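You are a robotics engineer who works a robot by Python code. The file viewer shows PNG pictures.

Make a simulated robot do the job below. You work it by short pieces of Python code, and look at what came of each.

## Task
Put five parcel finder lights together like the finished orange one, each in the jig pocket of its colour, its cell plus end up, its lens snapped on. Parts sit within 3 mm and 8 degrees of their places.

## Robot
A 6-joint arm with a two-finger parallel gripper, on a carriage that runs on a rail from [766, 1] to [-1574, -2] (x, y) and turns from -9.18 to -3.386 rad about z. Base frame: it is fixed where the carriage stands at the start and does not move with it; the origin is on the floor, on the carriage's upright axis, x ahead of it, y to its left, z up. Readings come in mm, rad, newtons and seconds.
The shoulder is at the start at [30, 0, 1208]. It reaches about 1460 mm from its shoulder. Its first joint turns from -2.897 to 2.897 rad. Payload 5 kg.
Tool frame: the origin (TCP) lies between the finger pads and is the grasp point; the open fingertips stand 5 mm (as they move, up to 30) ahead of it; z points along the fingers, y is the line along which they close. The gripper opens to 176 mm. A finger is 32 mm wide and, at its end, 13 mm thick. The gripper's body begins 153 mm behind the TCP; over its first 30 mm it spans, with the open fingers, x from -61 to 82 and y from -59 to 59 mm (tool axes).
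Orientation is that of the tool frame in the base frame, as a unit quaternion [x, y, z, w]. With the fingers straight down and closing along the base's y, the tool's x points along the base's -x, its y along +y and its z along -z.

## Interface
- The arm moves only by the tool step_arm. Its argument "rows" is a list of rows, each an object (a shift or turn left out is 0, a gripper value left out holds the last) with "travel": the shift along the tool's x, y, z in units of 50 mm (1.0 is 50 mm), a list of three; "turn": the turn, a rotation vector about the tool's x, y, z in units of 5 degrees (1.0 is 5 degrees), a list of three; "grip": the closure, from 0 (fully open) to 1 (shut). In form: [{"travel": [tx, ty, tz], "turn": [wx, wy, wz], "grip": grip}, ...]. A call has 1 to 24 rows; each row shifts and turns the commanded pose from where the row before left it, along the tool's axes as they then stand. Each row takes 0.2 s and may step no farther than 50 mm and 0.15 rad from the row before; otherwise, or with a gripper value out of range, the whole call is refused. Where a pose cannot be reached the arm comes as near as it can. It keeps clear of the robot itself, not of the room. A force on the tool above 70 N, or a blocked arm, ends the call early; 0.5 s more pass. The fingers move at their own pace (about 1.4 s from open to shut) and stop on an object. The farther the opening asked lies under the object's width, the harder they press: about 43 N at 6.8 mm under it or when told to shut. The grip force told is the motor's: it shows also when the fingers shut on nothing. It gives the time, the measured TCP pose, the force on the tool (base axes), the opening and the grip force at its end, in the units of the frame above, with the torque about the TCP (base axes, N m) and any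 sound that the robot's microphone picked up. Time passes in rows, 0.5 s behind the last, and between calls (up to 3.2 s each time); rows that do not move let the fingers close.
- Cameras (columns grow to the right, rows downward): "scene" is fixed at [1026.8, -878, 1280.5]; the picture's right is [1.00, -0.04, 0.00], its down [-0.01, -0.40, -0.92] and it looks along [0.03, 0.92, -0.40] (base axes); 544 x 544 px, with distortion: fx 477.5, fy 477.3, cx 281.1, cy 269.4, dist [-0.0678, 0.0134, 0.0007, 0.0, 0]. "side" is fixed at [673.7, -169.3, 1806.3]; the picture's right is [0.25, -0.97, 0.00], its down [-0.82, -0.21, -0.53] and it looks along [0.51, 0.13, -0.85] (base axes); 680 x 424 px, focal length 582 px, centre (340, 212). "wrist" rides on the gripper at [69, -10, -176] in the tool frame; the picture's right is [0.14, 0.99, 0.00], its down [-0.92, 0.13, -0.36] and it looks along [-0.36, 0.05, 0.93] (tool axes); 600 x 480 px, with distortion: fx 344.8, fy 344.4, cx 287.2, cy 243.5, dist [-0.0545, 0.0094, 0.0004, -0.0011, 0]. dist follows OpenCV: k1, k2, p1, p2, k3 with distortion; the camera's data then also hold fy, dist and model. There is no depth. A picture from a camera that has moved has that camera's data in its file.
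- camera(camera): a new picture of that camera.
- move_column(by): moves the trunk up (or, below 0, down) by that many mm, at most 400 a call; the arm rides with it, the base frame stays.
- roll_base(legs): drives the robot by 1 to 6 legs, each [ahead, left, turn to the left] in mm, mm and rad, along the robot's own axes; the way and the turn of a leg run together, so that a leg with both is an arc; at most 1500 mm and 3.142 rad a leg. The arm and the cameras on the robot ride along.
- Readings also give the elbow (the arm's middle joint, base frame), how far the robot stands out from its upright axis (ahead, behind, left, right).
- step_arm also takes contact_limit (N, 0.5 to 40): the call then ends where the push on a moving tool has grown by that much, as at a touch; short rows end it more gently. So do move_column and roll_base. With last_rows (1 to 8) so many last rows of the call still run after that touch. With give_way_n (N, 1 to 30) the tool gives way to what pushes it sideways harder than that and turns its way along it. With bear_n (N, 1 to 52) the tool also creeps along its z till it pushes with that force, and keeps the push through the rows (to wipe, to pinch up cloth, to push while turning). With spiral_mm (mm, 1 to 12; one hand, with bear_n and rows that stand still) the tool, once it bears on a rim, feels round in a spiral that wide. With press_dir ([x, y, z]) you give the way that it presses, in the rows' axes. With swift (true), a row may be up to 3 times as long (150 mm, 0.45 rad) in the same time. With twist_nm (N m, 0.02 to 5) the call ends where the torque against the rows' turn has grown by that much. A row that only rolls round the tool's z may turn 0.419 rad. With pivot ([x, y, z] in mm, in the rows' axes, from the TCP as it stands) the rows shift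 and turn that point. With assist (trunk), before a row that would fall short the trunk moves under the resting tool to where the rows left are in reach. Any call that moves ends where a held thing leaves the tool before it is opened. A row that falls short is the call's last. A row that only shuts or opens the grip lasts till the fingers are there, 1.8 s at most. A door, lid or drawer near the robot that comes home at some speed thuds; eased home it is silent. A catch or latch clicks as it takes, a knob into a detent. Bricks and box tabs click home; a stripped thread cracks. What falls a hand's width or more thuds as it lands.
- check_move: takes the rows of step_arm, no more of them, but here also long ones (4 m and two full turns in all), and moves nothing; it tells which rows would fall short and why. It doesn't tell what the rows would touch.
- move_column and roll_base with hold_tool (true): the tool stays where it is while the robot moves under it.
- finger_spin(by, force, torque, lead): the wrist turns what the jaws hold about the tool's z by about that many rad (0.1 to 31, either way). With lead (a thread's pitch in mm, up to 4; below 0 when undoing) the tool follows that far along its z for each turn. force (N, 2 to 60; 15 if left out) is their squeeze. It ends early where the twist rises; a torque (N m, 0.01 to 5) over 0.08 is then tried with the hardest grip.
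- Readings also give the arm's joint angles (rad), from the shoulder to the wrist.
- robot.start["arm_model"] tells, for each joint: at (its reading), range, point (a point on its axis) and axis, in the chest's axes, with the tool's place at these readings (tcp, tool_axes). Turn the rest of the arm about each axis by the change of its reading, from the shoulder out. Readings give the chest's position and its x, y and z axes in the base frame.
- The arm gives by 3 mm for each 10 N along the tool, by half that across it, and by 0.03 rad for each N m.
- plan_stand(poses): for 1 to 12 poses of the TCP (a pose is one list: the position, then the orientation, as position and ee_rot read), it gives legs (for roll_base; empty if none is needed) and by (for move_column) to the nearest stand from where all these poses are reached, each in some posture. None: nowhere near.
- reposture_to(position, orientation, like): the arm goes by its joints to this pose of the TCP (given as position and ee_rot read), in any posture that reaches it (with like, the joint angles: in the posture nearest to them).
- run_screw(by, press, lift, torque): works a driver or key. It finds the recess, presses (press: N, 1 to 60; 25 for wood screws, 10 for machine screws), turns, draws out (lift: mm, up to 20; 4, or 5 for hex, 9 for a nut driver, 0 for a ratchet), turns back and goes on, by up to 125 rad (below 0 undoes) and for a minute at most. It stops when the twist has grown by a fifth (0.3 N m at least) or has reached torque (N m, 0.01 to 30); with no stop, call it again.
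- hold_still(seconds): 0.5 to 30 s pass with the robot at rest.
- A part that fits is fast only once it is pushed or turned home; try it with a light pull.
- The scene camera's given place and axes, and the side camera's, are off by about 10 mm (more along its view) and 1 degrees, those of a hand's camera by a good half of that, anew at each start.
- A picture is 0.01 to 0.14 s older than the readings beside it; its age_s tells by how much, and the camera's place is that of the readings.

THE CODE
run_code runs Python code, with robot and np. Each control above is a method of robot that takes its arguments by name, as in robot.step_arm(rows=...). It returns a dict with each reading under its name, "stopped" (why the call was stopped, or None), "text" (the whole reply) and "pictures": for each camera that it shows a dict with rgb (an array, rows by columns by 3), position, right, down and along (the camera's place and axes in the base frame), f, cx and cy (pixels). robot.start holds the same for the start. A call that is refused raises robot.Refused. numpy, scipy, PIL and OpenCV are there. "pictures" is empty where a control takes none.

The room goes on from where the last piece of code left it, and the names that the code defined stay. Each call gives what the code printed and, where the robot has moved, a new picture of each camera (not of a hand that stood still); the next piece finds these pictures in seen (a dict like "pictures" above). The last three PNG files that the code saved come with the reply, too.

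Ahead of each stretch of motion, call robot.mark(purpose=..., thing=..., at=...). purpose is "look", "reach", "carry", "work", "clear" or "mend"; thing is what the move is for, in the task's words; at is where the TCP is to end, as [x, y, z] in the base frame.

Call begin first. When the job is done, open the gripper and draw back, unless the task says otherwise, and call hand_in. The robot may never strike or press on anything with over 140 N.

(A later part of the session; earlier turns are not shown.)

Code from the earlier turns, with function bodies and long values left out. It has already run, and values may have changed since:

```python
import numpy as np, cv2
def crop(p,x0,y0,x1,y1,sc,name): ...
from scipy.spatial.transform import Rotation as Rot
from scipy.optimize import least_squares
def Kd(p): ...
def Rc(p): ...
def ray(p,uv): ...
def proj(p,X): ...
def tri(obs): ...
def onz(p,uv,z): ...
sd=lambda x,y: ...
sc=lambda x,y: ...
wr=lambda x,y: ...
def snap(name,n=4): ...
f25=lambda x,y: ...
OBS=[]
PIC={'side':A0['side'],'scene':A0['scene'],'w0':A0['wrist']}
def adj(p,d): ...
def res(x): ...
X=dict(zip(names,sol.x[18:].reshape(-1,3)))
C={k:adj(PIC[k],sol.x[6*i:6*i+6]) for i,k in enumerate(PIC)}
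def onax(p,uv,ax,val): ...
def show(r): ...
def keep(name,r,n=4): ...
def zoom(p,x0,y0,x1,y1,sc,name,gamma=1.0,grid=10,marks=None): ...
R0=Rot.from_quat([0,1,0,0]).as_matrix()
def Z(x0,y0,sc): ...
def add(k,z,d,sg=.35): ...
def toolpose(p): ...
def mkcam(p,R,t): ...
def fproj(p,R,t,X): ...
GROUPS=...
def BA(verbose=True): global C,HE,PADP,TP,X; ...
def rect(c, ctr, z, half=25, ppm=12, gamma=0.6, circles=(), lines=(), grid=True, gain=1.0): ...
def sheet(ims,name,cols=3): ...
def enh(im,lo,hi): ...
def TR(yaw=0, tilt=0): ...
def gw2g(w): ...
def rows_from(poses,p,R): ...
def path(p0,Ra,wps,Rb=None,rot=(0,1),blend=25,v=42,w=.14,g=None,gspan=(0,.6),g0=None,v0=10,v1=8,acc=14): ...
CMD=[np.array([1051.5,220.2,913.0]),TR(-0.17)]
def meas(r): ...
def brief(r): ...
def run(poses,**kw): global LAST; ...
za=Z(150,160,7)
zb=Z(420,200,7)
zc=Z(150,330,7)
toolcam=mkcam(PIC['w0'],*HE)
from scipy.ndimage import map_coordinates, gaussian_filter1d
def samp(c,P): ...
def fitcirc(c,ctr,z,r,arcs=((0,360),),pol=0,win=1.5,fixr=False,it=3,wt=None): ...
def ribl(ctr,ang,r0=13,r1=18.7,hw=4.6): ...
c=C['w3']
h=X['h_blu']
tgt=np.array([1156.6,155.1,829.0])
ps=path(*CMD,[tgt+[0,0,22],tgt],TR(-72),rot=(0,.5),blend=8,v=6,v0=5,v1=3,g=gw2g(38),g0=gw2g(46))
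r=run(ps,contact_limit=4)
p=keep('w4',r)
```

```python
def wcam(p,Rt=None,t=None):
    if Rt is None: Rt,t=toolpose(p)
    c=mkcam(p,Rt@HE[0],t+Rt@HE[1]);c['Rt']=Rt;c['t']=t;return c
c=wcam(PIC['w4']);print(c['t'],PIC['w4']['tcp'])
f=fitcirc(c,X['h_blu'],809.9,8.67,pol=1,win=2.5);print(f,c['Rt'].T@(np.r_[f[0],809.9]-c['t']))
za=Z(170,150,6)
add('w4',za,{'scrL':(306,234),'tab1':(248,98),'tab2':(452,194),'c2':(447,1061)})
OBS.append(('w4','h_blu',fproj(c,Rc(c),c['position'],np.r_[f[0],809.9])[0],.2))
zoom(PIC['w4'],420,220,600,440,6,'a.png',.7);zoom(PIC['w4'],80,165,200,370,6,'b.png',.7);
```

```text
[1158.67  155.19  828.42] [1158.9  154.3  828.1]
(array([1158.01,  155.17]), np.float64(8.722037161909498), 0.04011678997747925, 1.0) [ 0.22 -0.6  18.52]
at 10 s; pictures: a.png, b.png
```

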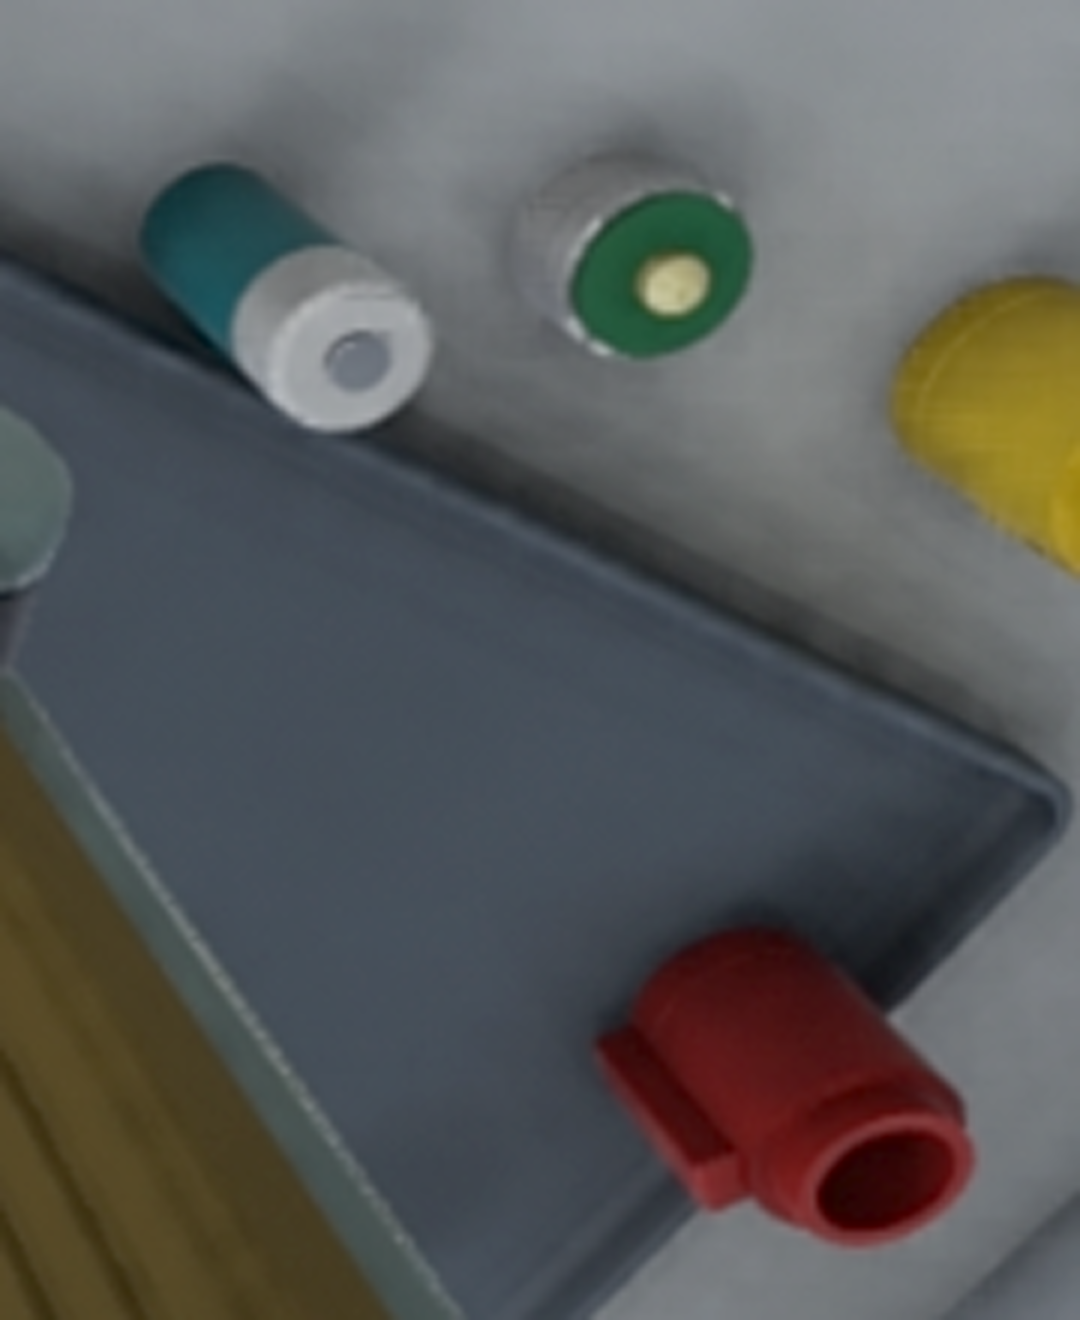

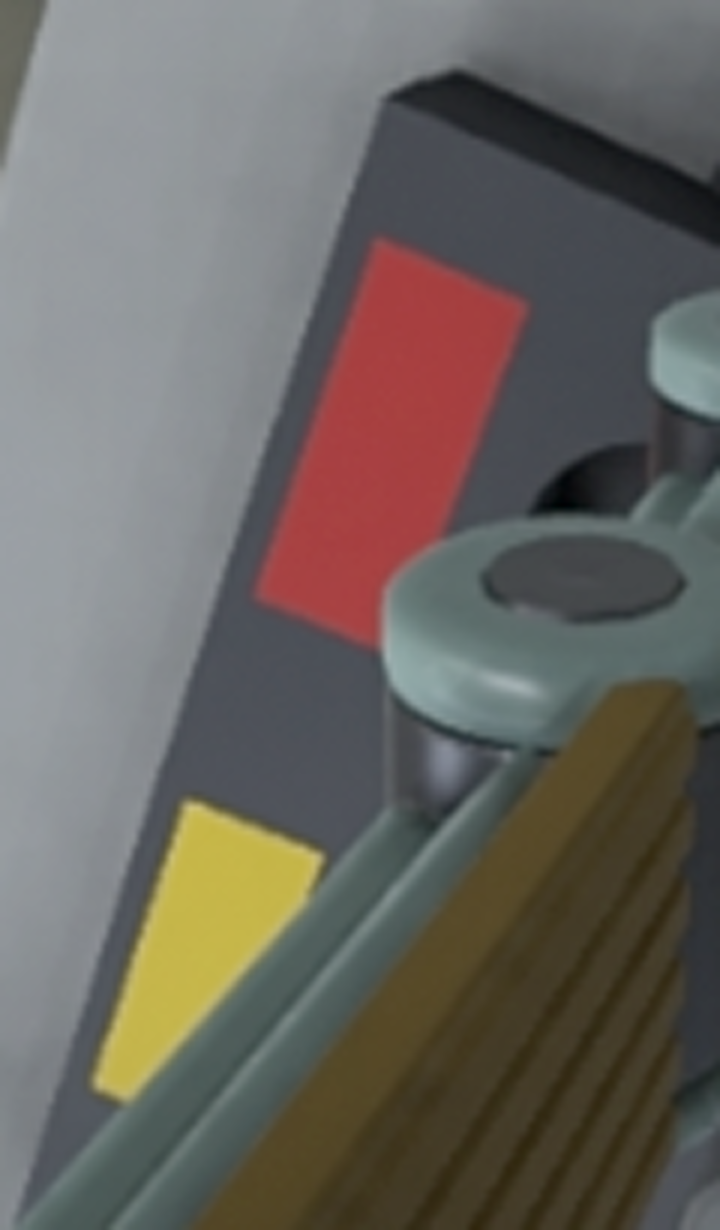

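```python
add('w4',Z(420,220,6),{'c1':(359,363),'b1':(675,286),'h_red':(886,1178)})
add('w4',Z(80,165,6),{'jigNL':(386,97),'jigNLb':(461,69),'Lr1':(376,238),'Lr2':(529,304),'Lr0':(254,599),'Ly1':(186,799),'Ly2':(324,855),'Ly0':(92,1087)})
BA(False);print(TP['w4'][1],TP['w4'][1]-CMD[0],X['h_blu'],X['pk_blu'])
def grip(w,n=1,**kw):
    return run([(CMD[0],CMD[1],gw2g(w))]*n,**kw)
robot.mark(purpose='reach',thing='blue housing',at=CMD[0].tolist())
r=run([(CMD[0],CMD[1],gw2g(w)) for w in (30,21)])
```

```text
cost 49.528724188623286 n 248 HE [-1.53  1.09  6.54 -0.03  0.51 -0.13] sd [0.58 0.41 1.59 0.09 0.08 0.08] pad [15.63 88.78  4.8  40.77]
side [-10.31  10.04   1.91   0.57   0.45   0.14] rms 0.31 worst tFR [-0.33  1.63]
scene [ 5.45  7.5  -0.22 -0.88 -0.21 -0.63] rms 0.25 worst tFR [ 0.85 -0.55]
w0 [-0.04  0.1  -0.12  0.01  0.03  0.03] rms 0.29 worst scrL [0.4  0.75]
w1 [ 0.66 -0.04  0.19  0.02 -0.04  0.  ] rms 0.14 worst Ly2 [-0.01 -0.5 ]
w2 [-0.41 -0.27 -0.02 -0.02 -0.01  0.02] rms 0.18 worst tab1 [-0.48  0.05]
w3 [ 0.66  0.16  0.13  0.02 -0.02 -0.05] rms 0.12 worst jigNLb [ 0.31 -0.21]
w4 [-0.87 -0.02 -0.18 -0.07  0.03  0.02] rms 0.15 worst Lr1 [-0.03 -0.45]
[1157.8   155.17  828.24] [ 1.2   0.07 -0.76] [1157.11  155.14  809.9 ] [1110.57 -105.31  797.22]
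t 11.0 pos [1159.   154.4  828.1] err [ 2.4 -0.7 -0.9] rot err(deg) [-0.19  0.13 -0.02] {'stopped': None, 'wrist_force': [-0.6, -0.3, 0.2], 'mean force': [-0.22, 0.06, 0.29], 'grip_width': 28.2, 'grip_force': 37.2, "joints allow a turn about the tool's z of": [1.396, -4.363]} M [0.0, -0.01, -0.01] trunk -45.0
at 11 s; pictures: scene, wrist, side
```

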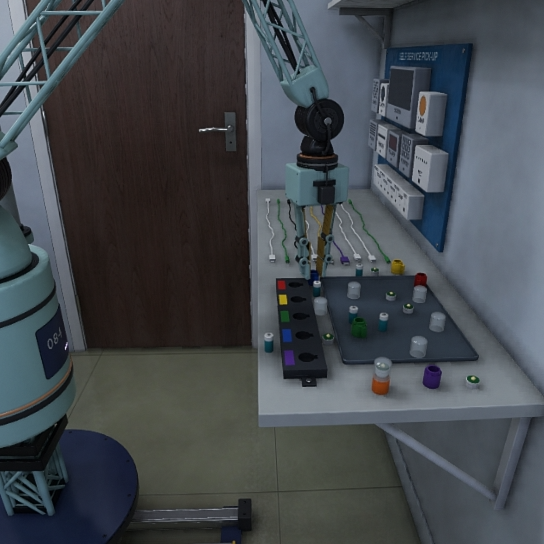

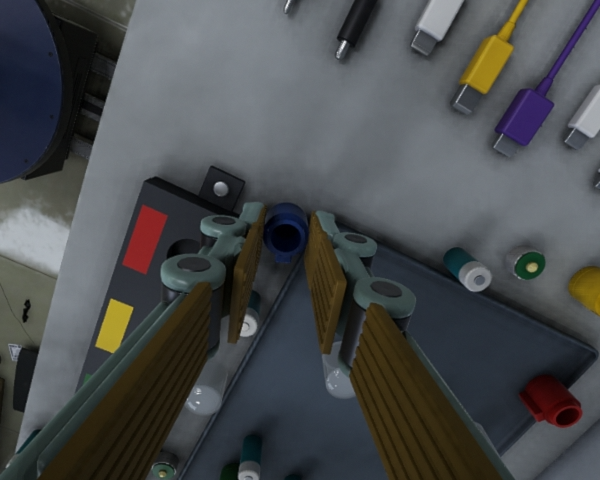

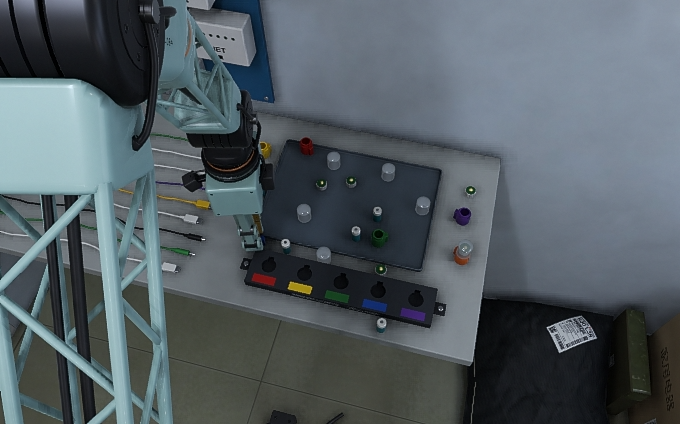

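```python
p=keep('w5',r); c=wcam(p,*TP['w4']); f=fitcirc(c,X['h_blu'],809.9,8.67,pol=1,win=2.5);print(f,c['Rt'].T@(np.r_[f[0],809.9]-c['t']))
CMD[0]=CMD[0]+[.6,0,-.5]
tgt=np.array([1110.5,-105.3,856.])
robot.mark(purpose='carry',thing='blue housing',at=tgt.tolist())
ps=path(*CMD,[CMD[0]+[0,0,55],tgt+[0,0,28],tgt],TR(0),rot=(40,-25),blend=22)
print(len(ps)); r=run(ps)
p=keep('w6',r)
zoom(p,100,110,480,340,4,'a.png',.6);
```

```text
(array([1157.47,  155.2 ]), np.float64(8.709381904659589), 0.02638831580870704, 1.0) [ 0.19 -0.25 18.34]
14
t 14.2 pos [1110.4 -105.5  856.3] err [-0.1 -0.2  0.3] rot err(deg) [-0.23  0.    0.11] {'stopped': None, 'wrist_force': [0.2, 0.6, -0.2], 'grip_width': 28.2, 'grip_force': 37.4, "joints allow a turn about the tool's z of": [3.142, -2.793]} M [-0.01, 0.01, -0.01] trunk -45.0
at 14 s; pictures: scene, wrist, side, a.png
```

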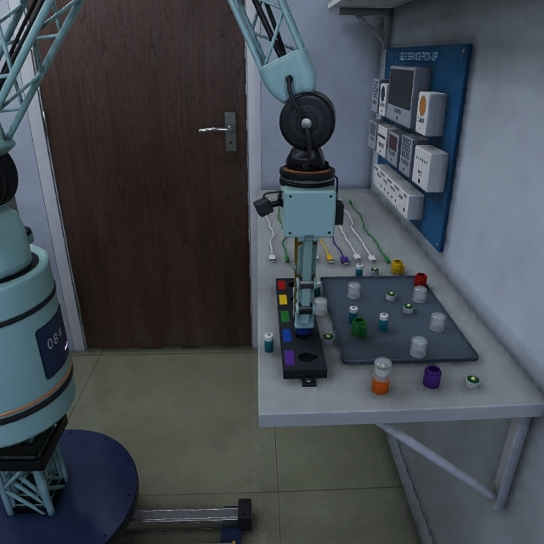

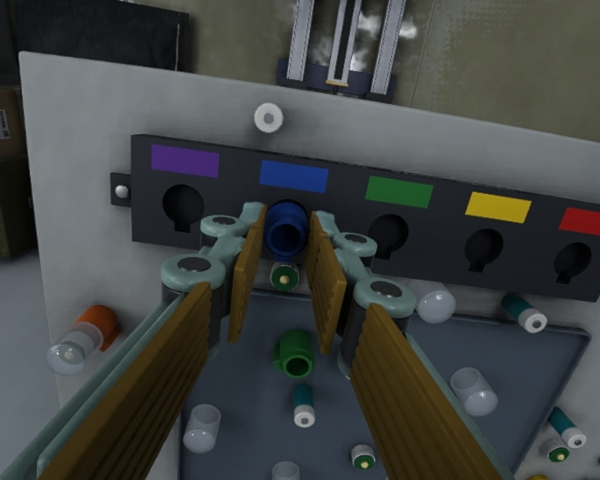

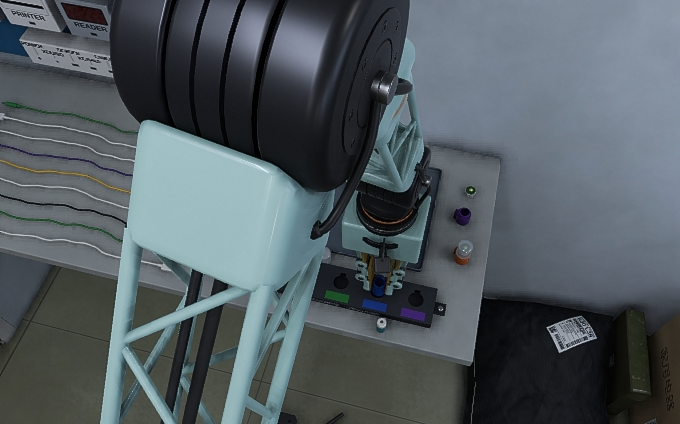

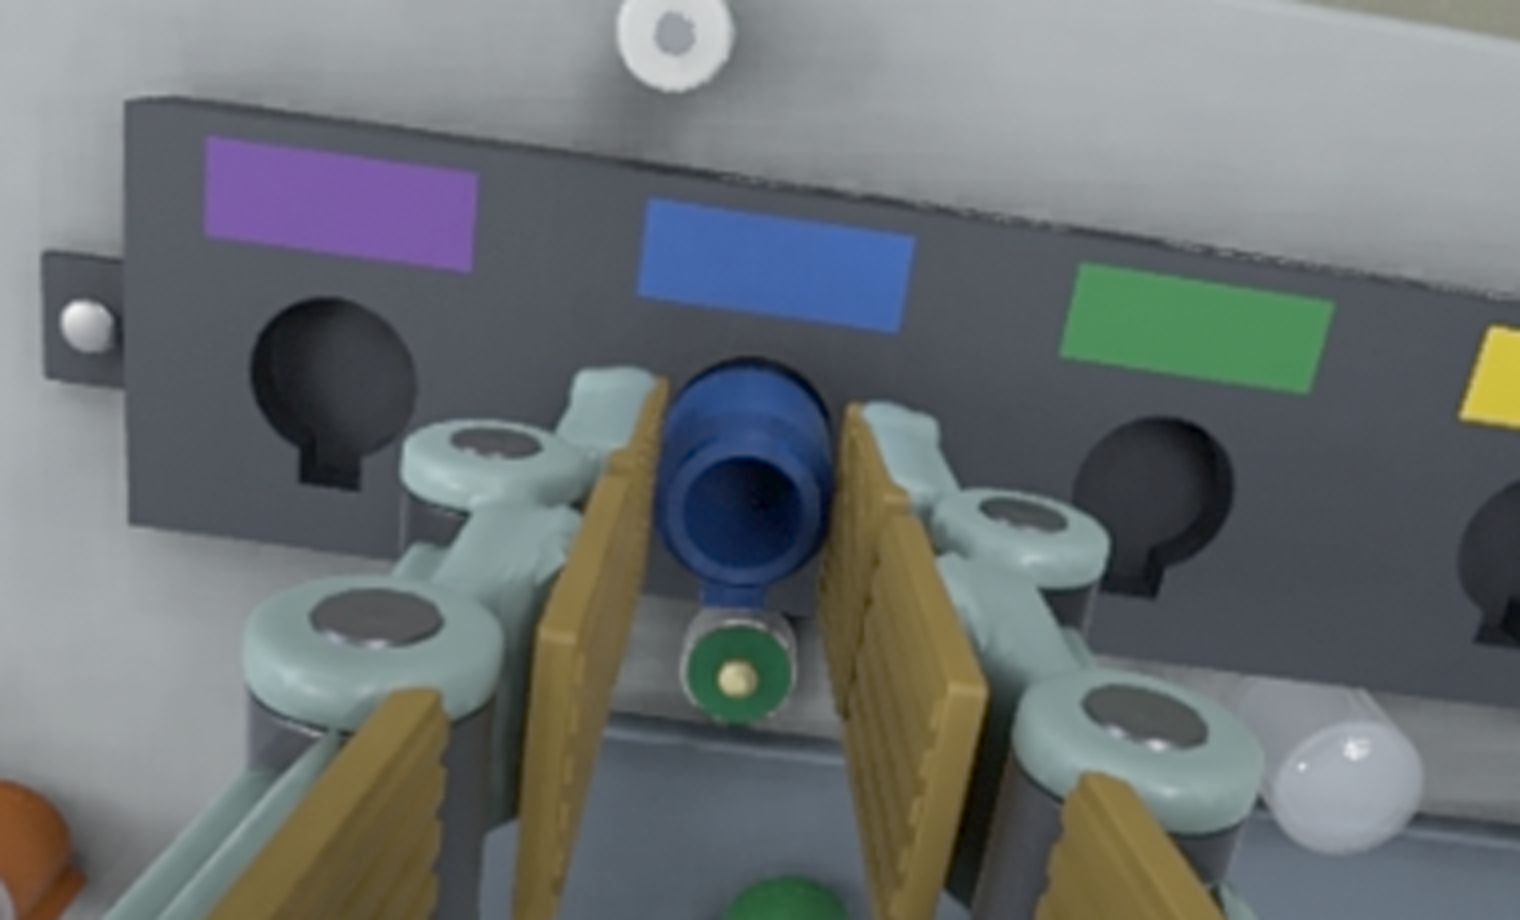

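```python
LY={'r':'pk_red','y':'pk_yel','g':'pk_grn','b':'pk_blu','p':'pk_pur'}
def pj(c,P): return fproj(c,Rc(c),c['position'],np.array(P,float))
def inview(c,P,m=4):
    P=np.atleast_2d(P);Xc=(P-c['position'])@Rc(c)
    if (Xc[:,2]<50).any() or (np.abs(Xc[:,:2]/Xc[:,2:])>1.2).any(): return False
    uv=pj(c,P);h,w=c['rgb'].shape[:2];return bool(((uv>m)&(uv<[w-m,h-m])).all())
def fitedge(c,a,b,win=2.5):
    a,b=np.array(a,float),np.array(b,float);L=np.linalg.norm(b-a);u=(b-a)/L;n=np.array([-u[1],u[0],0]);t=np.arange(2.5,L-2.4,1.);d=np.arange(-win-.6,win+.61,.1)
    I=samp(c,a+u*t[:,None,None]+n*d[None,:,None]);S=np.linalg.norm(gaussian_filter1d(I,2.5,axis=1,order=1),axis=2);S[:,:6]=0;S[:,-6:]=0
    j=np.clip(S.argmax(1),7,len(d)-8);i=np.arange(len(t));e=d[j]+.05*(S[i,j-1]-S[i,j+1])/np.minimum(S[i,j-1]-2*S[i,j]+S[i,j+1],-1e-9)
    s_=least_squares(lambda x:x[0]+x[1]*(t-L/2)-e,[np.median(e),0],loss='cauchy',f_scale=.1)
    good=(np.abs(s_.fun)<.25).mean()>.85 and abs(s_.x[1])<.04 and np.median(S[i,j])>.8
    return a+n*(s_.x[0]-s_.x[1]*L/2),u+n*s_.x[1],good
def labelcorners(l):
    p=X[LY[l]];return [np.array([p[0]+dx,p[1]+dy,p[2]+.4]) for dx,dy in((-38.2,-22.4),(-38.2,22.4),(-21.6,22.4),(-21.6,-22.4))]
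GONE=set()
def feats():
    F={}
    for n in LY.values(): F[n]=(X[n],14.35,[(30,330)],1)
    for n in ['h_red','h_yel','h_grn','h_blu','h_pur']: F[n]=(X[n],8.7,[(0,360)],1)
    for i in '12345':
        F['C'+i]=(X.get('C'+i,X['c'+i]-[0,0,1.4]),8.3,[(0,360)],0)
        F['B'+i]=(X.get('B'+i,X['b'+i]-[0,0,2.]),9.3,[(0,360)],0)
        F['T'+i]=(X.get('T'+i,X['l'+i]-[0,0,1.]),13.,[(0,360)],0)
    for n in X:
        if n.startswith('in_'): F[n]=(X[n],8.7,[(0,360)],1)
    return F
def auto(k,c=None,skip=(),verbose=True,win=2.5):
    global OBS
    c=c or C.get(k) or wcam(PIC[k]);new=[];txt=[]
    for l in LY:
        Q=labelcorners(l);E=[fitedge(c,Q[i],Q[(i+1)%4],win) if inview(c,[Q[i],Q[(i+1)%4]]) else None for i in range(4)]
        for i in range(4):
            e1,e2=E[i-1],E[i]
            if e1 and e2 and e1[2] and e2[2]:
                t=np.linalg.solve(np.c_[e1[1][:2],-e2[1][:2]],(e2[0]-e1[0])[:2]);new.append((k,'L%s%d'%(l,i),pj(c,e1[0]+t[0]*e1[1])[0],.15))
    for n,(P,r_,arcs,pol) in feats().items():
        if n in GONE or n in skip or not inview(c,P+np.array([[1,0,0],[-1,0,0],[0,1,0],[0,-1,0]])*(r_+1)): continue
        try: ctr,rr,md,ok=fitcirc(c,P,P[2],r_,arcs,pol,win=win)
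        except Exception: continue
        if md<.11 and ok>.8 and abs(rr-r_)<.6 and np.linalg.norm(ctr-P[:2])<win+.5:
            new.append((k,n,pj(c,np.r_[ctr,P[2]])[0],.15 if n[0] in'phBi' else .3));txt.append('%s r%.2f d(%.1f,%.1f)'%(n,rr,*(ctr-P[:2])))
            if n not in X: X[n]=np.array(P)
    nn={o[1] for o in new};OBS=[o for o in OBS if not(o[0]==k and o[1] in nn)]+new
    if verbose: print(k,sorted(n for n in nn if n[0]=='L'),txt)
for l in LY:
    for i,q in enumerate(labelcorners(l)): X.setdefault('L%s%d'%(l,i),q)
for k in('w1','w2','w3','w4'): auto(k)
GONE.add('h_blu'); auto('w6')
add('w6',Z(100,110,4),{'c5':(675,34),'b4':(736,679),'scrR':(87,325)})
GROUPS+=[['B1','B4','B5'],['B2','B3'],['C1','C2','C5'],['C3','C4'],['T1','T2','T3','T4']]
BA()
```

```text
w1 ['Lg1', 'Lr0', 'Lr1', 'Lr2', 'Lr3', 'Ly0', 'Ly1'] ['pk_red r14.32 d(0.5,0.1)', 'pk_yel r14.30 d(0.4,-0.3)', 'pk_grn r14.25 d(-0.1,-0.2)', 'pk_blu r14.22 d(0.3,-0.2)', 'h_red r8.88 d(1.0,-0.2)', 'h_yel r8.55 d(0.6,0.0)', 'h_blu r8.62 d(0.1,-0.2)', 'C2 r8.38 d(0.2,-0.3)']
w2 ['Lr0', 'Lr1', 'Lr2', 'Lr3', 'Ly0'] ['pk_red r14.35 d(0.6,-0.1)', 'h_blu r8.68 d(0.1,-0.2)']
w3 [] ['h_red r8.76 d(-0.0,-0.1)', 'h_grn r8.57 d(-0.0,0.1)', 'h_blu r8.67 d(0.1,-0.1)', 'C1 r8.44 d(-0.1,-0.2)', 'C2 r8.40 d(-0.1,-0.0)']
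w4 ['Lr0', 'Lr1', 'Ly1'] ['h_red r8.74 d(0.1,-0.2)', 'h_blu r8.71 d(-0.0,-0.0)', 'C1 r8.47 d(-0.1,-0.3)']
w6 ['Lb0', 'Lb1', 'Lb2', 'Lb3', 'Lg0', 'Lg1', 'Lg2', 'Lg3', 'Lp0', 'Lp1', 'Lp2', 'Lp3', 'Ly0', 'Ly1', 'Ly2', 'Ly3'] ['pk_red r14.40 d(0.4,0.5)', 'pk_yel r14.38 d(0.2,-0.2)', 'pk_grn r14.42 d(-0.3,-0.2)', 'pk_pur r14.38 d(-0.1,-0.1)', 'h_grn r8.73 d(-0.2,-0.5)', 'C2 r8.54 d(-0.0,0.7)', 'B3 r9.78 d(-1.7,-0.6)', 'C4 r8.60 d(0.2,0.1)', 'C5 r8.37 d(-0.4,-0.5)']
cost 60.44077567666602 n 294 HE [-1.63  1.21  6.84 -0.    0.51 -0.11] sd [0.5  0.29 1.51 0.07 0.07 0.06] pad [15.61 88.63  4.8  40.7 ]
side [-9.43  9.97  3.35  0.56  0.53  0.13] rms 0.30 worst tFR [-0.34  1.67]
scene [ 5.96  6.89 -0.95 -0.86 -0.18 -0.63] rms 0.25 worst tFR [ 0.86 -0.56]
w0 [-0.06  0.1  -0.13  0.02  0.04  0.02] rms 0.31 worst scrL [0.48 0.8 ]
w1 [ 0.79  0.17  0.13 -0.01  0.02 -0.03] rms 0.17 worst Ly2 [-0.29 -0.68]
w2 [-0.47 -0.38 -0.36  0.02 -0.05 -0.  ] rms 0.17 worst tab1 [-0.62  0.05]
w3 [ 0.54  0.15  0.38  0.03 -0.05 -0.03] rms 0.13 worst jigNLb [ 0.26 -0.23]
w4 [-0.94 -0.01  0.18 -0.07  0.06  0.04] rms 0.12 worst c1 [-0.26 -0.26]
w6 [ 0.1  -0.11 -0.21 -0.02 -0.02  0.02] rms 0.05 worst b4 [ 0.17 -0.11]
C1 [1274.74  183.38  811.39] [0.74 0.45 1.63]
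C2 [1159.6    90.5   811.41] [0.49 0.39 1.54]
Lr0 [1072.54   88.13  797.18] [0.48 0.36 1.51]
Lr1 [1072.52  132.57  797.11] [0.48 0.34 1.51]
Lr2 [1088.96  132.71  797.43] [0.48 0.35 1.52]
Lr3 [1088.8    88.25  797.18] [0.5  0.38 1.54]
b1 [1318.96  203.52  791.46] [0.81 0.49 1.62]
b2 [1323.72   62.99  795.73] [0.84 0.57 1.63]
b3 [1345.66    4.    795.85] [0.87 0.64 1.63]
b4 [1159.81 -100.97  791.42] [0.57 0.56 1.57]
b5 [1384.65 -244.36  791.39] [1.22 1.2  1.63]
c1 [1275.25  183.51  812.19] [0.7  0.45 1.58]
c2 [1159.78   90.43  812.42] [0.5  0.43 1.55]
c3 [1218.63  -37.04  816.26] [0.61 0.68 1.59]
c4 [1273.48  -68.03  816.17] [0.67 0.69 1.6 ]
c5 [1046.62 -125.77  812.12] [0.56 0.56 1.57]
h_blu [1157.15  154.9   809.64] [0.49 0.36 1.53]
h_grn [1221.79  -81.71  813.01] [0.56 0.51 1.55]
h_pur [1315.13 -239.08  809.64] [1.07 1.11 1.6 ]
h_red [1409.29  121.37  812.98] [0.93 0.55 1.61]
h_yel [1376.51  211.6   809.62] [0.92 0.54 1.6 ]
jigFR_top [1142.31 -213.01  795.47] [1.58 1.93 2.77]
jigNL [1068.7   145.86  795.65] [0.53 0.44 1.69]
jigNLb [1069.51  145.68  777.56] [0.54 0.46 1.76]
jigNR_top [1070.21 -212.37  796.15] [1.66 1.88 2.78]
l1 [1384.04   52.43  811.09] [0.94 0.62 1.62]
l2 [1383.41  -67.29  811.2 ] [0.95 0.78 1.62]
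l3 [1318.29 -153.13  811.25] [1.03 1.02 1.63]
l4 [1241.6    77.73  811.09] [0.7  0.5  1.61]
l5 [1158.41   14.51  807.46] [0.55 0.69 1.64]
matFR [1424.45 -175.54  784.98] [2.39 2.3  3.06]
matNL [1180.04  167.98  786.57] [2.09 2.62 3.5 ]
matNR [1178.58 -177.04  784.36] [1.69 2.01 2.87]
or [1225.41 -248.39  834.28] [1.74 1.94 2.66]
panBR [1481.56  230.22  843.77] [3.08 3.1  3.58]
pk_blu [1110.75 -105.78  796.88] [0.56 0.61 1.54]
pk_grn [1110.79  -33.71  796.9 ] [0.49 0.43 1.51]
pk_pur [1110.79 -177.68  796.76] [0.58 0.63 1.55]
pk_red [1110.74  110.43  796.97] [0.48 0.35 1.52]
pk_yel [1110.8    38.37  796.9 ] [0.48 0.38 1.52]
scrL [1110.48  158.16  783.83] [0.5  0.4  1.64]
scrR [1110.7  -226.21  783.17] [0.67 0.79 1.67]
tFR [1486.75 -296.95  774.91] [2.8  2.35 3.13]
tNR [1027.45 -298.08  775.49] [1.43 1.83 2.7 ]
tab1 [1099.28  167.74  779.93] [0.51 0.42 1.76]
tab2 [1122.46  167.86  779.85] [0.51 0.43 1.82]
at 14 s; pictures: none, as the robot has not moved
```

```python
k='w6';c=C[k];Rt,t=TP[k];dz=TP['w4'][1][2]-X['h_blu'][2];print(t,t-CMD[0],dz,np.degrees(Rot.from_matrix(Rt@R0.T).as_rotvec()))
zt=t[2]-dz
f=fitcirc(c,t,zt,8.7,pol=1,win=2);print('bore',f,f[0]-X['pk_blu'][:2],Rt.T@(np.r_[f[0],zt]-t))
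print('pocket arc',fitcirc(c,X['pk_blu'],796.9,14.38,arcs=[(130,230)],pol=1,fixr=True,win=.8))
sheet([rect(c,f[0],zt,ppm=12,circles=[8.7,11.2]),rect(c,f[0],zt-6,ppm=12,circles=[13.7],lines=ribl(f[0],0,hw=4.7,r1=19)),rect(c,f[0],zt-31,ppm=12,circles=[13.7],gamma=.45),
rect(c,X['pk_pur'],796.9,ppm=12,circles=[14.38],lines=ribl(X['pk_pur'],0,hw=5.3,r1=19.8)),rect(c,X['pk_pur'],786.9,ppm=12,circles=[14.38],gamma=1,gain=5),rect(c,X['b4'],789,ppm=12,circles=[9.5])],'a.png')
```

```text
[1109.99 -106.2   856.67] [-0.51 -0.9   0.67] 18.96349992088153 [-0.19  0.05  0.09]
bore (array([1110.06, -106.51]), np.float64(8.74400346925722), 0.03817947403014088, 1.0) [-0.69 -0.73] [-0.09 -0.24 18.96]
pocket arc (array([1110.75, -105.71]), 14.38, 0.04755861892534341, 1.0)
at 14 s; pictures: a.png
```

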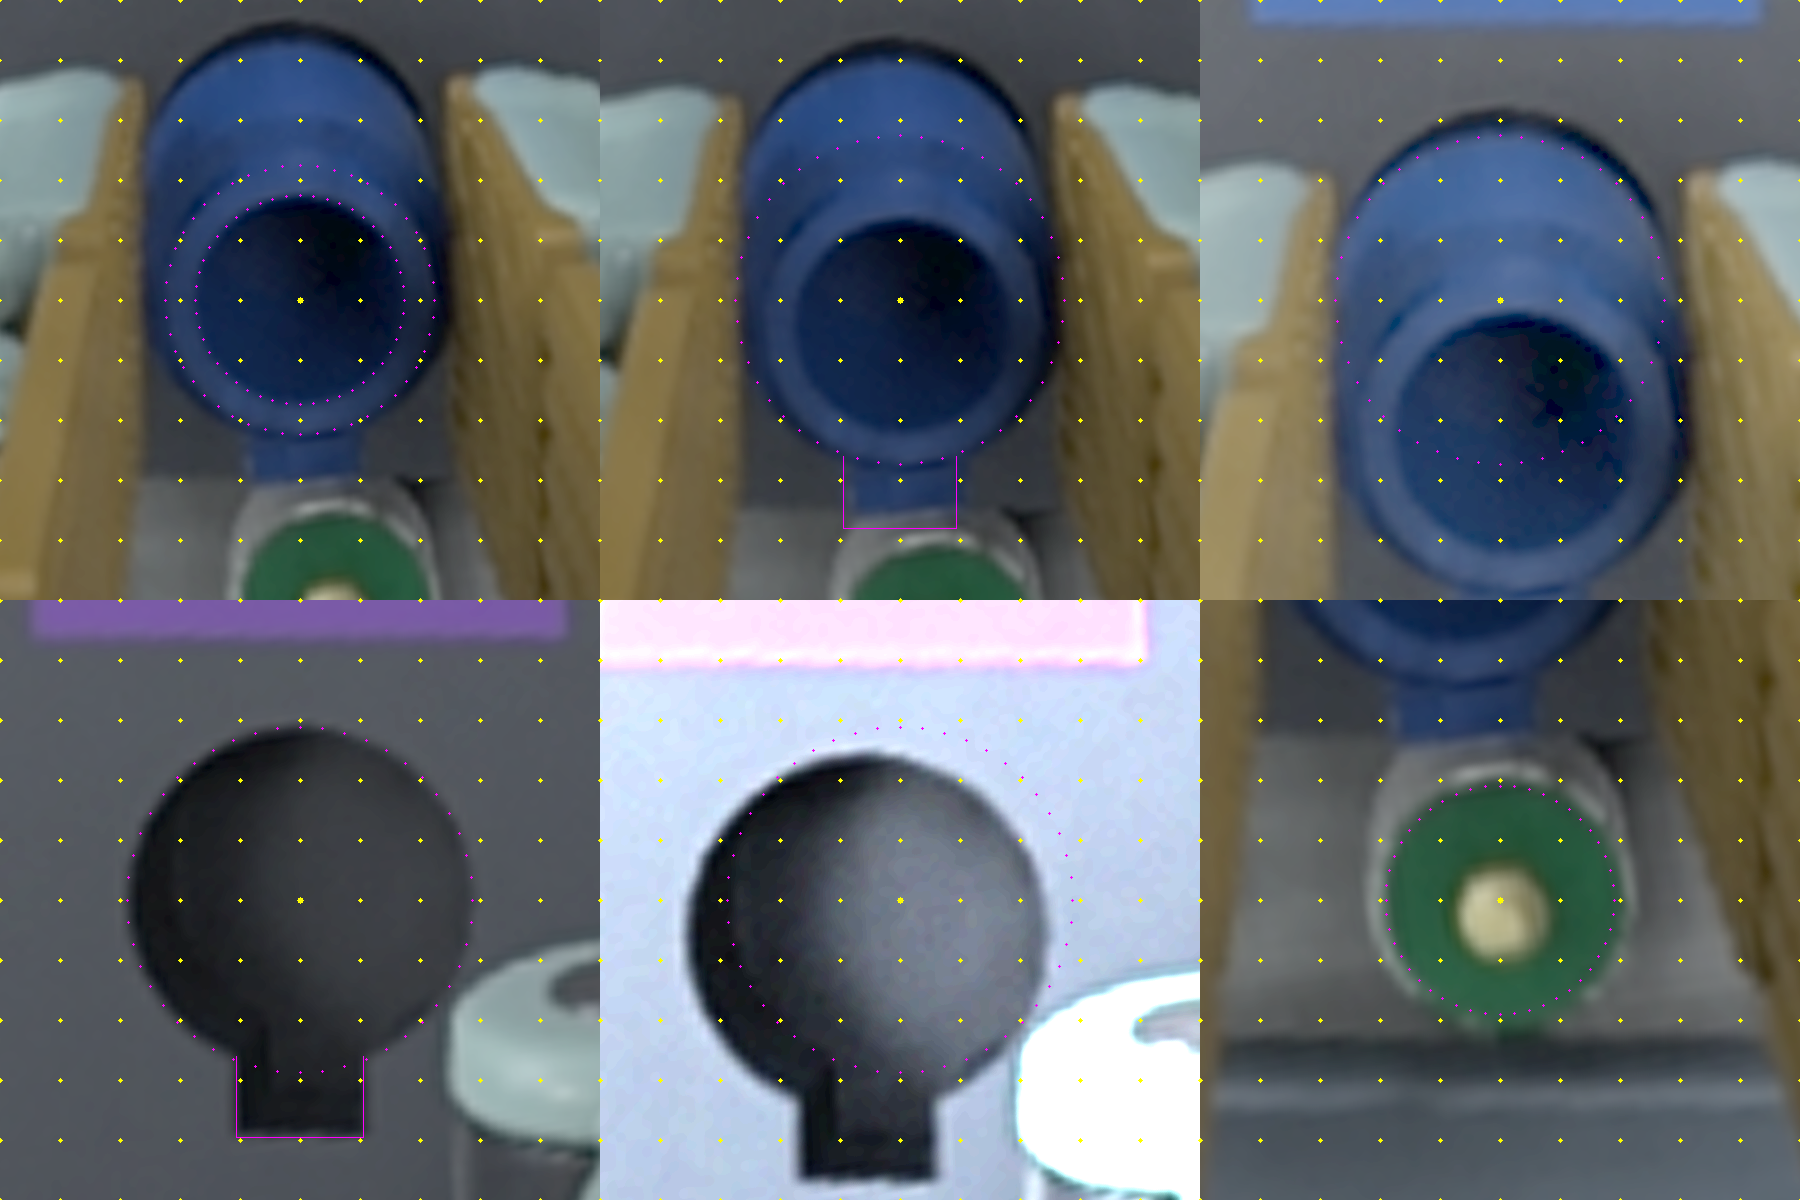

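```python
def lower(xy,Rb,zs,lat=2,**kw):
    p0,Ra=CMD;rv=Rot.from_matrix(Rb@Ra.T).as_rotvec();ps=[]
    for i,z in enumerate(zs):
        u=min(1,(i+1)/lat);ps.append((np.r_[p0[:2]+(np.array(xy[:2])-p0[:2])*u,z],Rot.from_rotvec(rv*u).as_matrix()@Ra,None))
    return run(ps,**kw)
CMD[0]=t.copy()
xy=t[:2]+X['pk_blu'][:2]-f[0]
robot.mark(purpose='carry',thing='blue housing',at=[*xy,837.9])
r=lower(xy,TR(-2.2),[854,851.5,849.5,848,846.5,844.5,842,840,838.7,837.5,836.3,835.3],contact_limit=4)
print(r['text'])
p=keep('w7',r);zoom(p,170,130,400,320,6,'a.png',.6);
```

```text
t 17.3 pos [1110.7 -104.7  836.9] err [0.02 0.77 1.6 ] rot err(deg) [-0.23  0.    0.37] {'stopped': "stopped in row 12: the force on the tool changed by as much as was asked; the commanded pose now lies on the row's line, as far along as the tool got", 'wrist_force': [0.0, 0.6, 1.1], 'grip_width': 28.2, 'grip_force': 37.4, "joints allow a turn about the tool's z of": [3.142, -2.793], 'stopped in row 12': "the force on the tool changed by as much as was asked; the commanded pose now lies on the row's line, as far along as the tool got"} M [-0.02, 0.0, -0.02] trunk -45.0
time: 17.3
position: [1110.7, -104.7, 836.9]
ee_rot: [0.016, 1.0, -0.002, 0.0]
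wrist_force: [0.0, 0.6, 1.1]
moment: [-0.02, 0.0, -0.02]
grip_width: 28.2
grip_force: 37.4
joint angles: [0.164, 0.607, 0.0, 2.135, -0.007, 0.4, -0.126]
elbow: [890.0, -66.5, 1586.5]
joints allow a turn about the tool's z of: [3.142, -2.793]
trunk travel left (down, up): [-45.0, 305.0]
robot x, y, heading: [459.0, -0.9, -0.004]
stands out: [715.0, 2263.0, 350.0, 247.0]
chest position: [458.4, -0.1, 1077.5]
chest axes: [[1.0, -0.0024, 0.0], [0.0024, 1.0, 0.0], [0.0, 0.0, 1.0]]
stopped in row 12: the force on the tool changed by as much as was asked; the commanded pose now lies on the row's line, as far along as the tool got
at 17 s; pictures: scene, wrist, side, a.png
```

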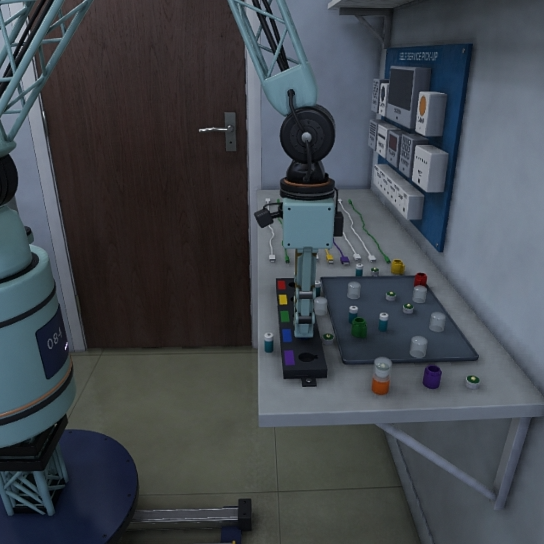

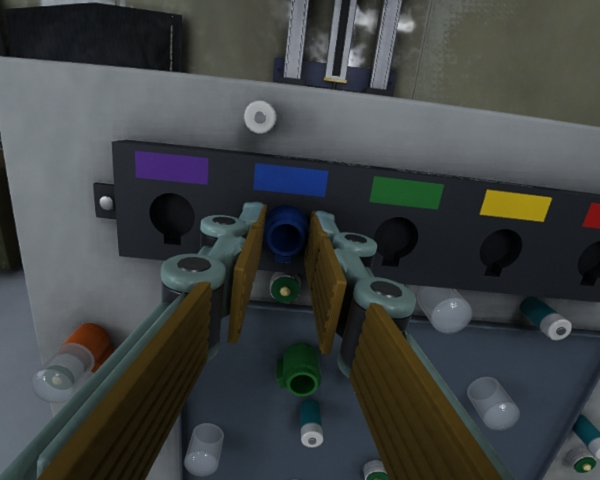

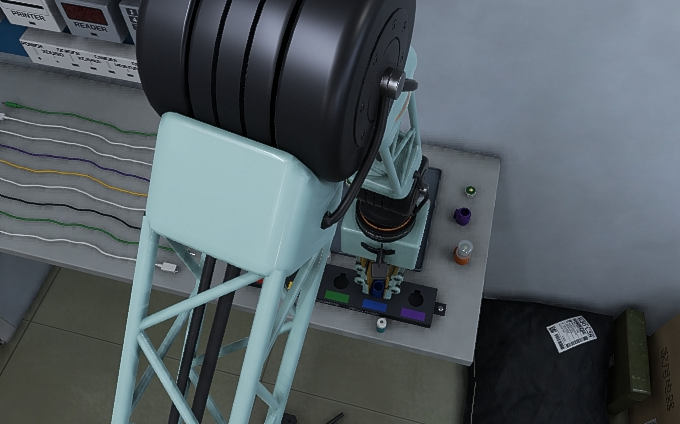

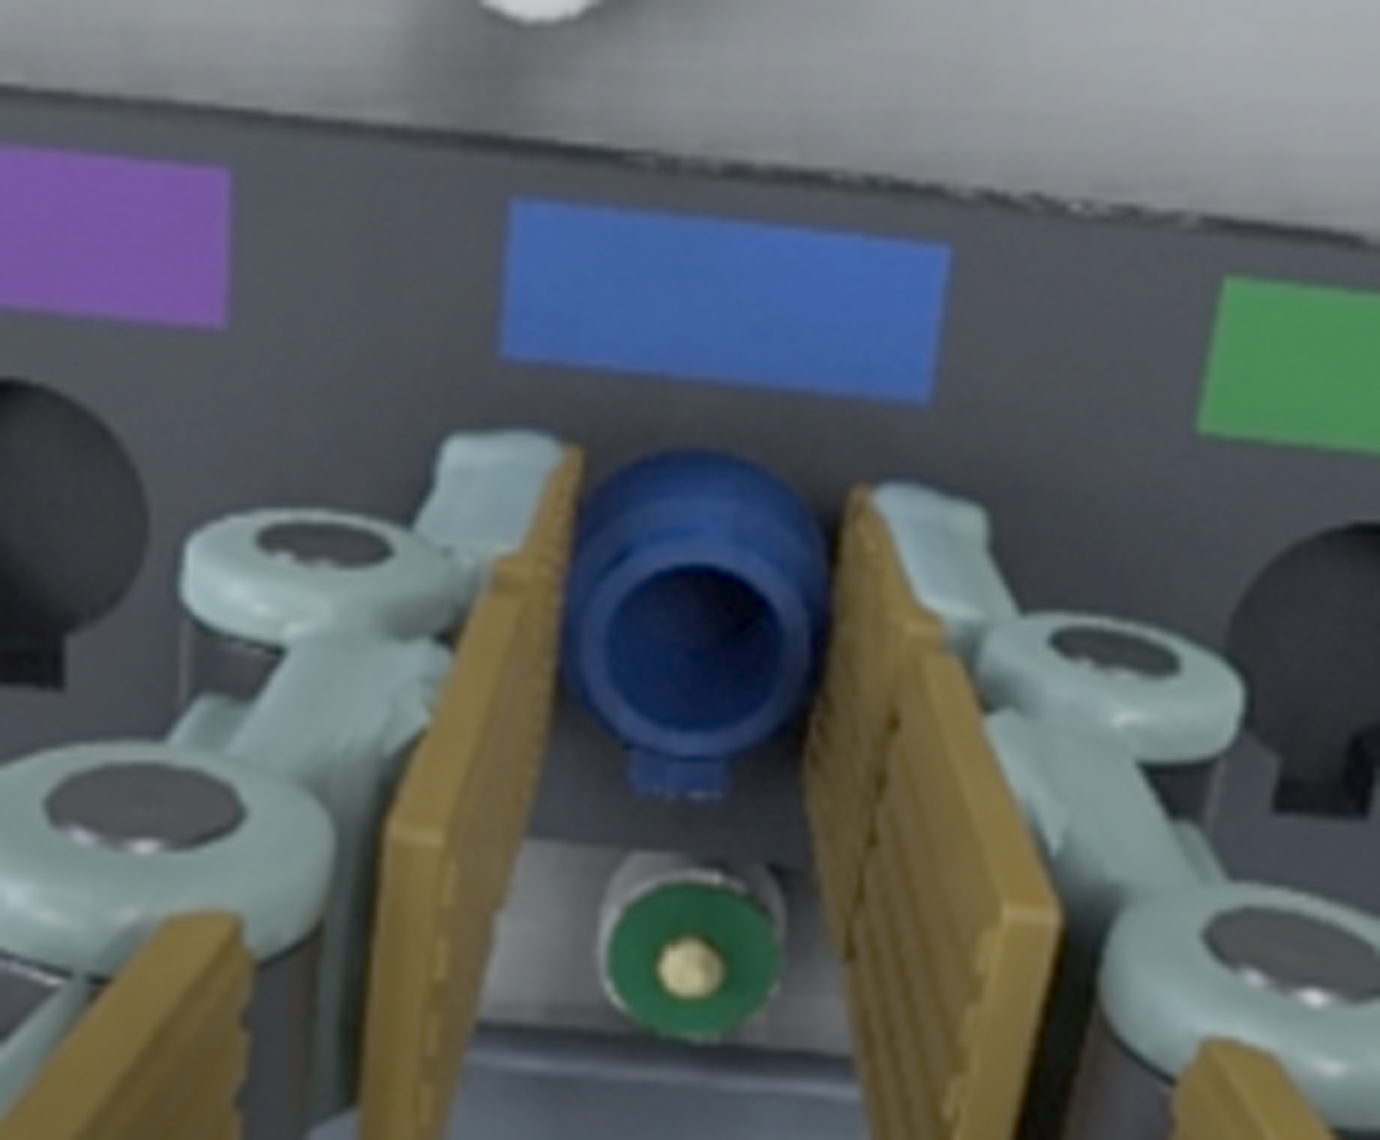

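```python
def loc(k,verbose=True,skip=()):
    p=PIC[k];R_,t_=toolpose(p);c=wcam(p)
    for it in range(2):
        auto(k,c,skip,verbose and it==1,win=2.5 if it==0 else 1.5)
        ob=[o for o in OBS if o[0]==k and o[1] in X]
        P=np.array([X[o[1]] for o in ob]).reshape(-1,3);U=np.array([o[2] for o in ob]).reshape(-1,2);sg=np.array([o[3]*(1 if o[1][0] in 'Lp' else 3) for o in ob])[:,None]
        def res(d):
            R=Rot.from_rotvec(d[3:]).as_matrix()@R_;t=t_+d[:3]
            return np.r_[((fproj(p,R@HE[0],t+R@HE[1],P)-U)/sg).ravel(),d[:3]/.6,d[3:]/.0015]
        s_=least_squares(res,np.zeros(6),x_scale=[1,1,1,.002,.002,.002],loss='soft_l1',f_scale=2);d=s_.x
        TP[k]=(Rot.from_rotvec(d[3:]).as_matrix()@R_,t_+d[:3]);c=C[k]=wcam(p,*TP[k])
    print(k,'tcp',TP[k][1],'corr',d[:3],'vs cmd',TP[k][1]-CMD[0],np.degrees(Rot.from_matrix(TP[k][0]@CMD[1].T).as_rotvec()),'n',len(ob),'cost %.1f'%s_.cost)
    return c
c=loc('w7');Rt,t=TP['w7'];zt=t[2]-18.96
f=fitcirc(c,t,zt,8.7,pol=1,win=2);print('bore',f,zt,f[0]-X['pk_blu'][:2],Rt.T@(np.r_[f[0],zt]-t))
h=X['h_grn']
ims=[rect(c,h,h[2]-8,ppm=12,circles=[13.7],lines=ribl(h,-69,r1=18.6)),rect(C['w6'],h,h[2]-8,ppm=12,circles=[13.7],lines=ribl(h,-69,r1=18.6)),rect(c,X['b4'],784,ppm=12),
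rect(C['w3'],[1175,130],784,ppm=12),rect(C['w3'],[1175,130],777.5,ppm=12),rect(C['w2'],[1175,130],784,ppm=12)]
sheet(ims,'a.png')
```

```text
w7 ['Lb0', 'Lb1', 'Lb2', 'Lb3', 'Lg0', 'Lg1', 'Lg2', 'Lg3', 'Lp0', 'Lp1', 'Lp2', 'Lp3', 'Ly0', 'Ly1', 'Ly2', 'Ly3'] ['pk_yel r14.34 d(-0.0,0.0)', 'pk_grn r14.38 d(-0.0,0.1)', 'pk_pur r14.40 d(0.0,-0.1)', 'h_grn r8.75 d(0.0,0.1)', 'C4 r8.58 d(0.1,-0.1)', 'C5 r8.32 d(-0.2,-0.5)']
w7 tcp [1110.85 -104.88  836.61] corr [-0.13 -0.21  0.37] vs cmd [0.17 0.59 1.31] [-0.25  0.03  0.17] n 22 cost 51.5
bore (array([1110.92, -105.21]), np.float64(8.739970840570436), 0.03816335603959331, 1.0) 817.6484529423276 [0.17 0.57] [-0.09 -0.24 18.96]
at 17 s; pictures: a.png
```

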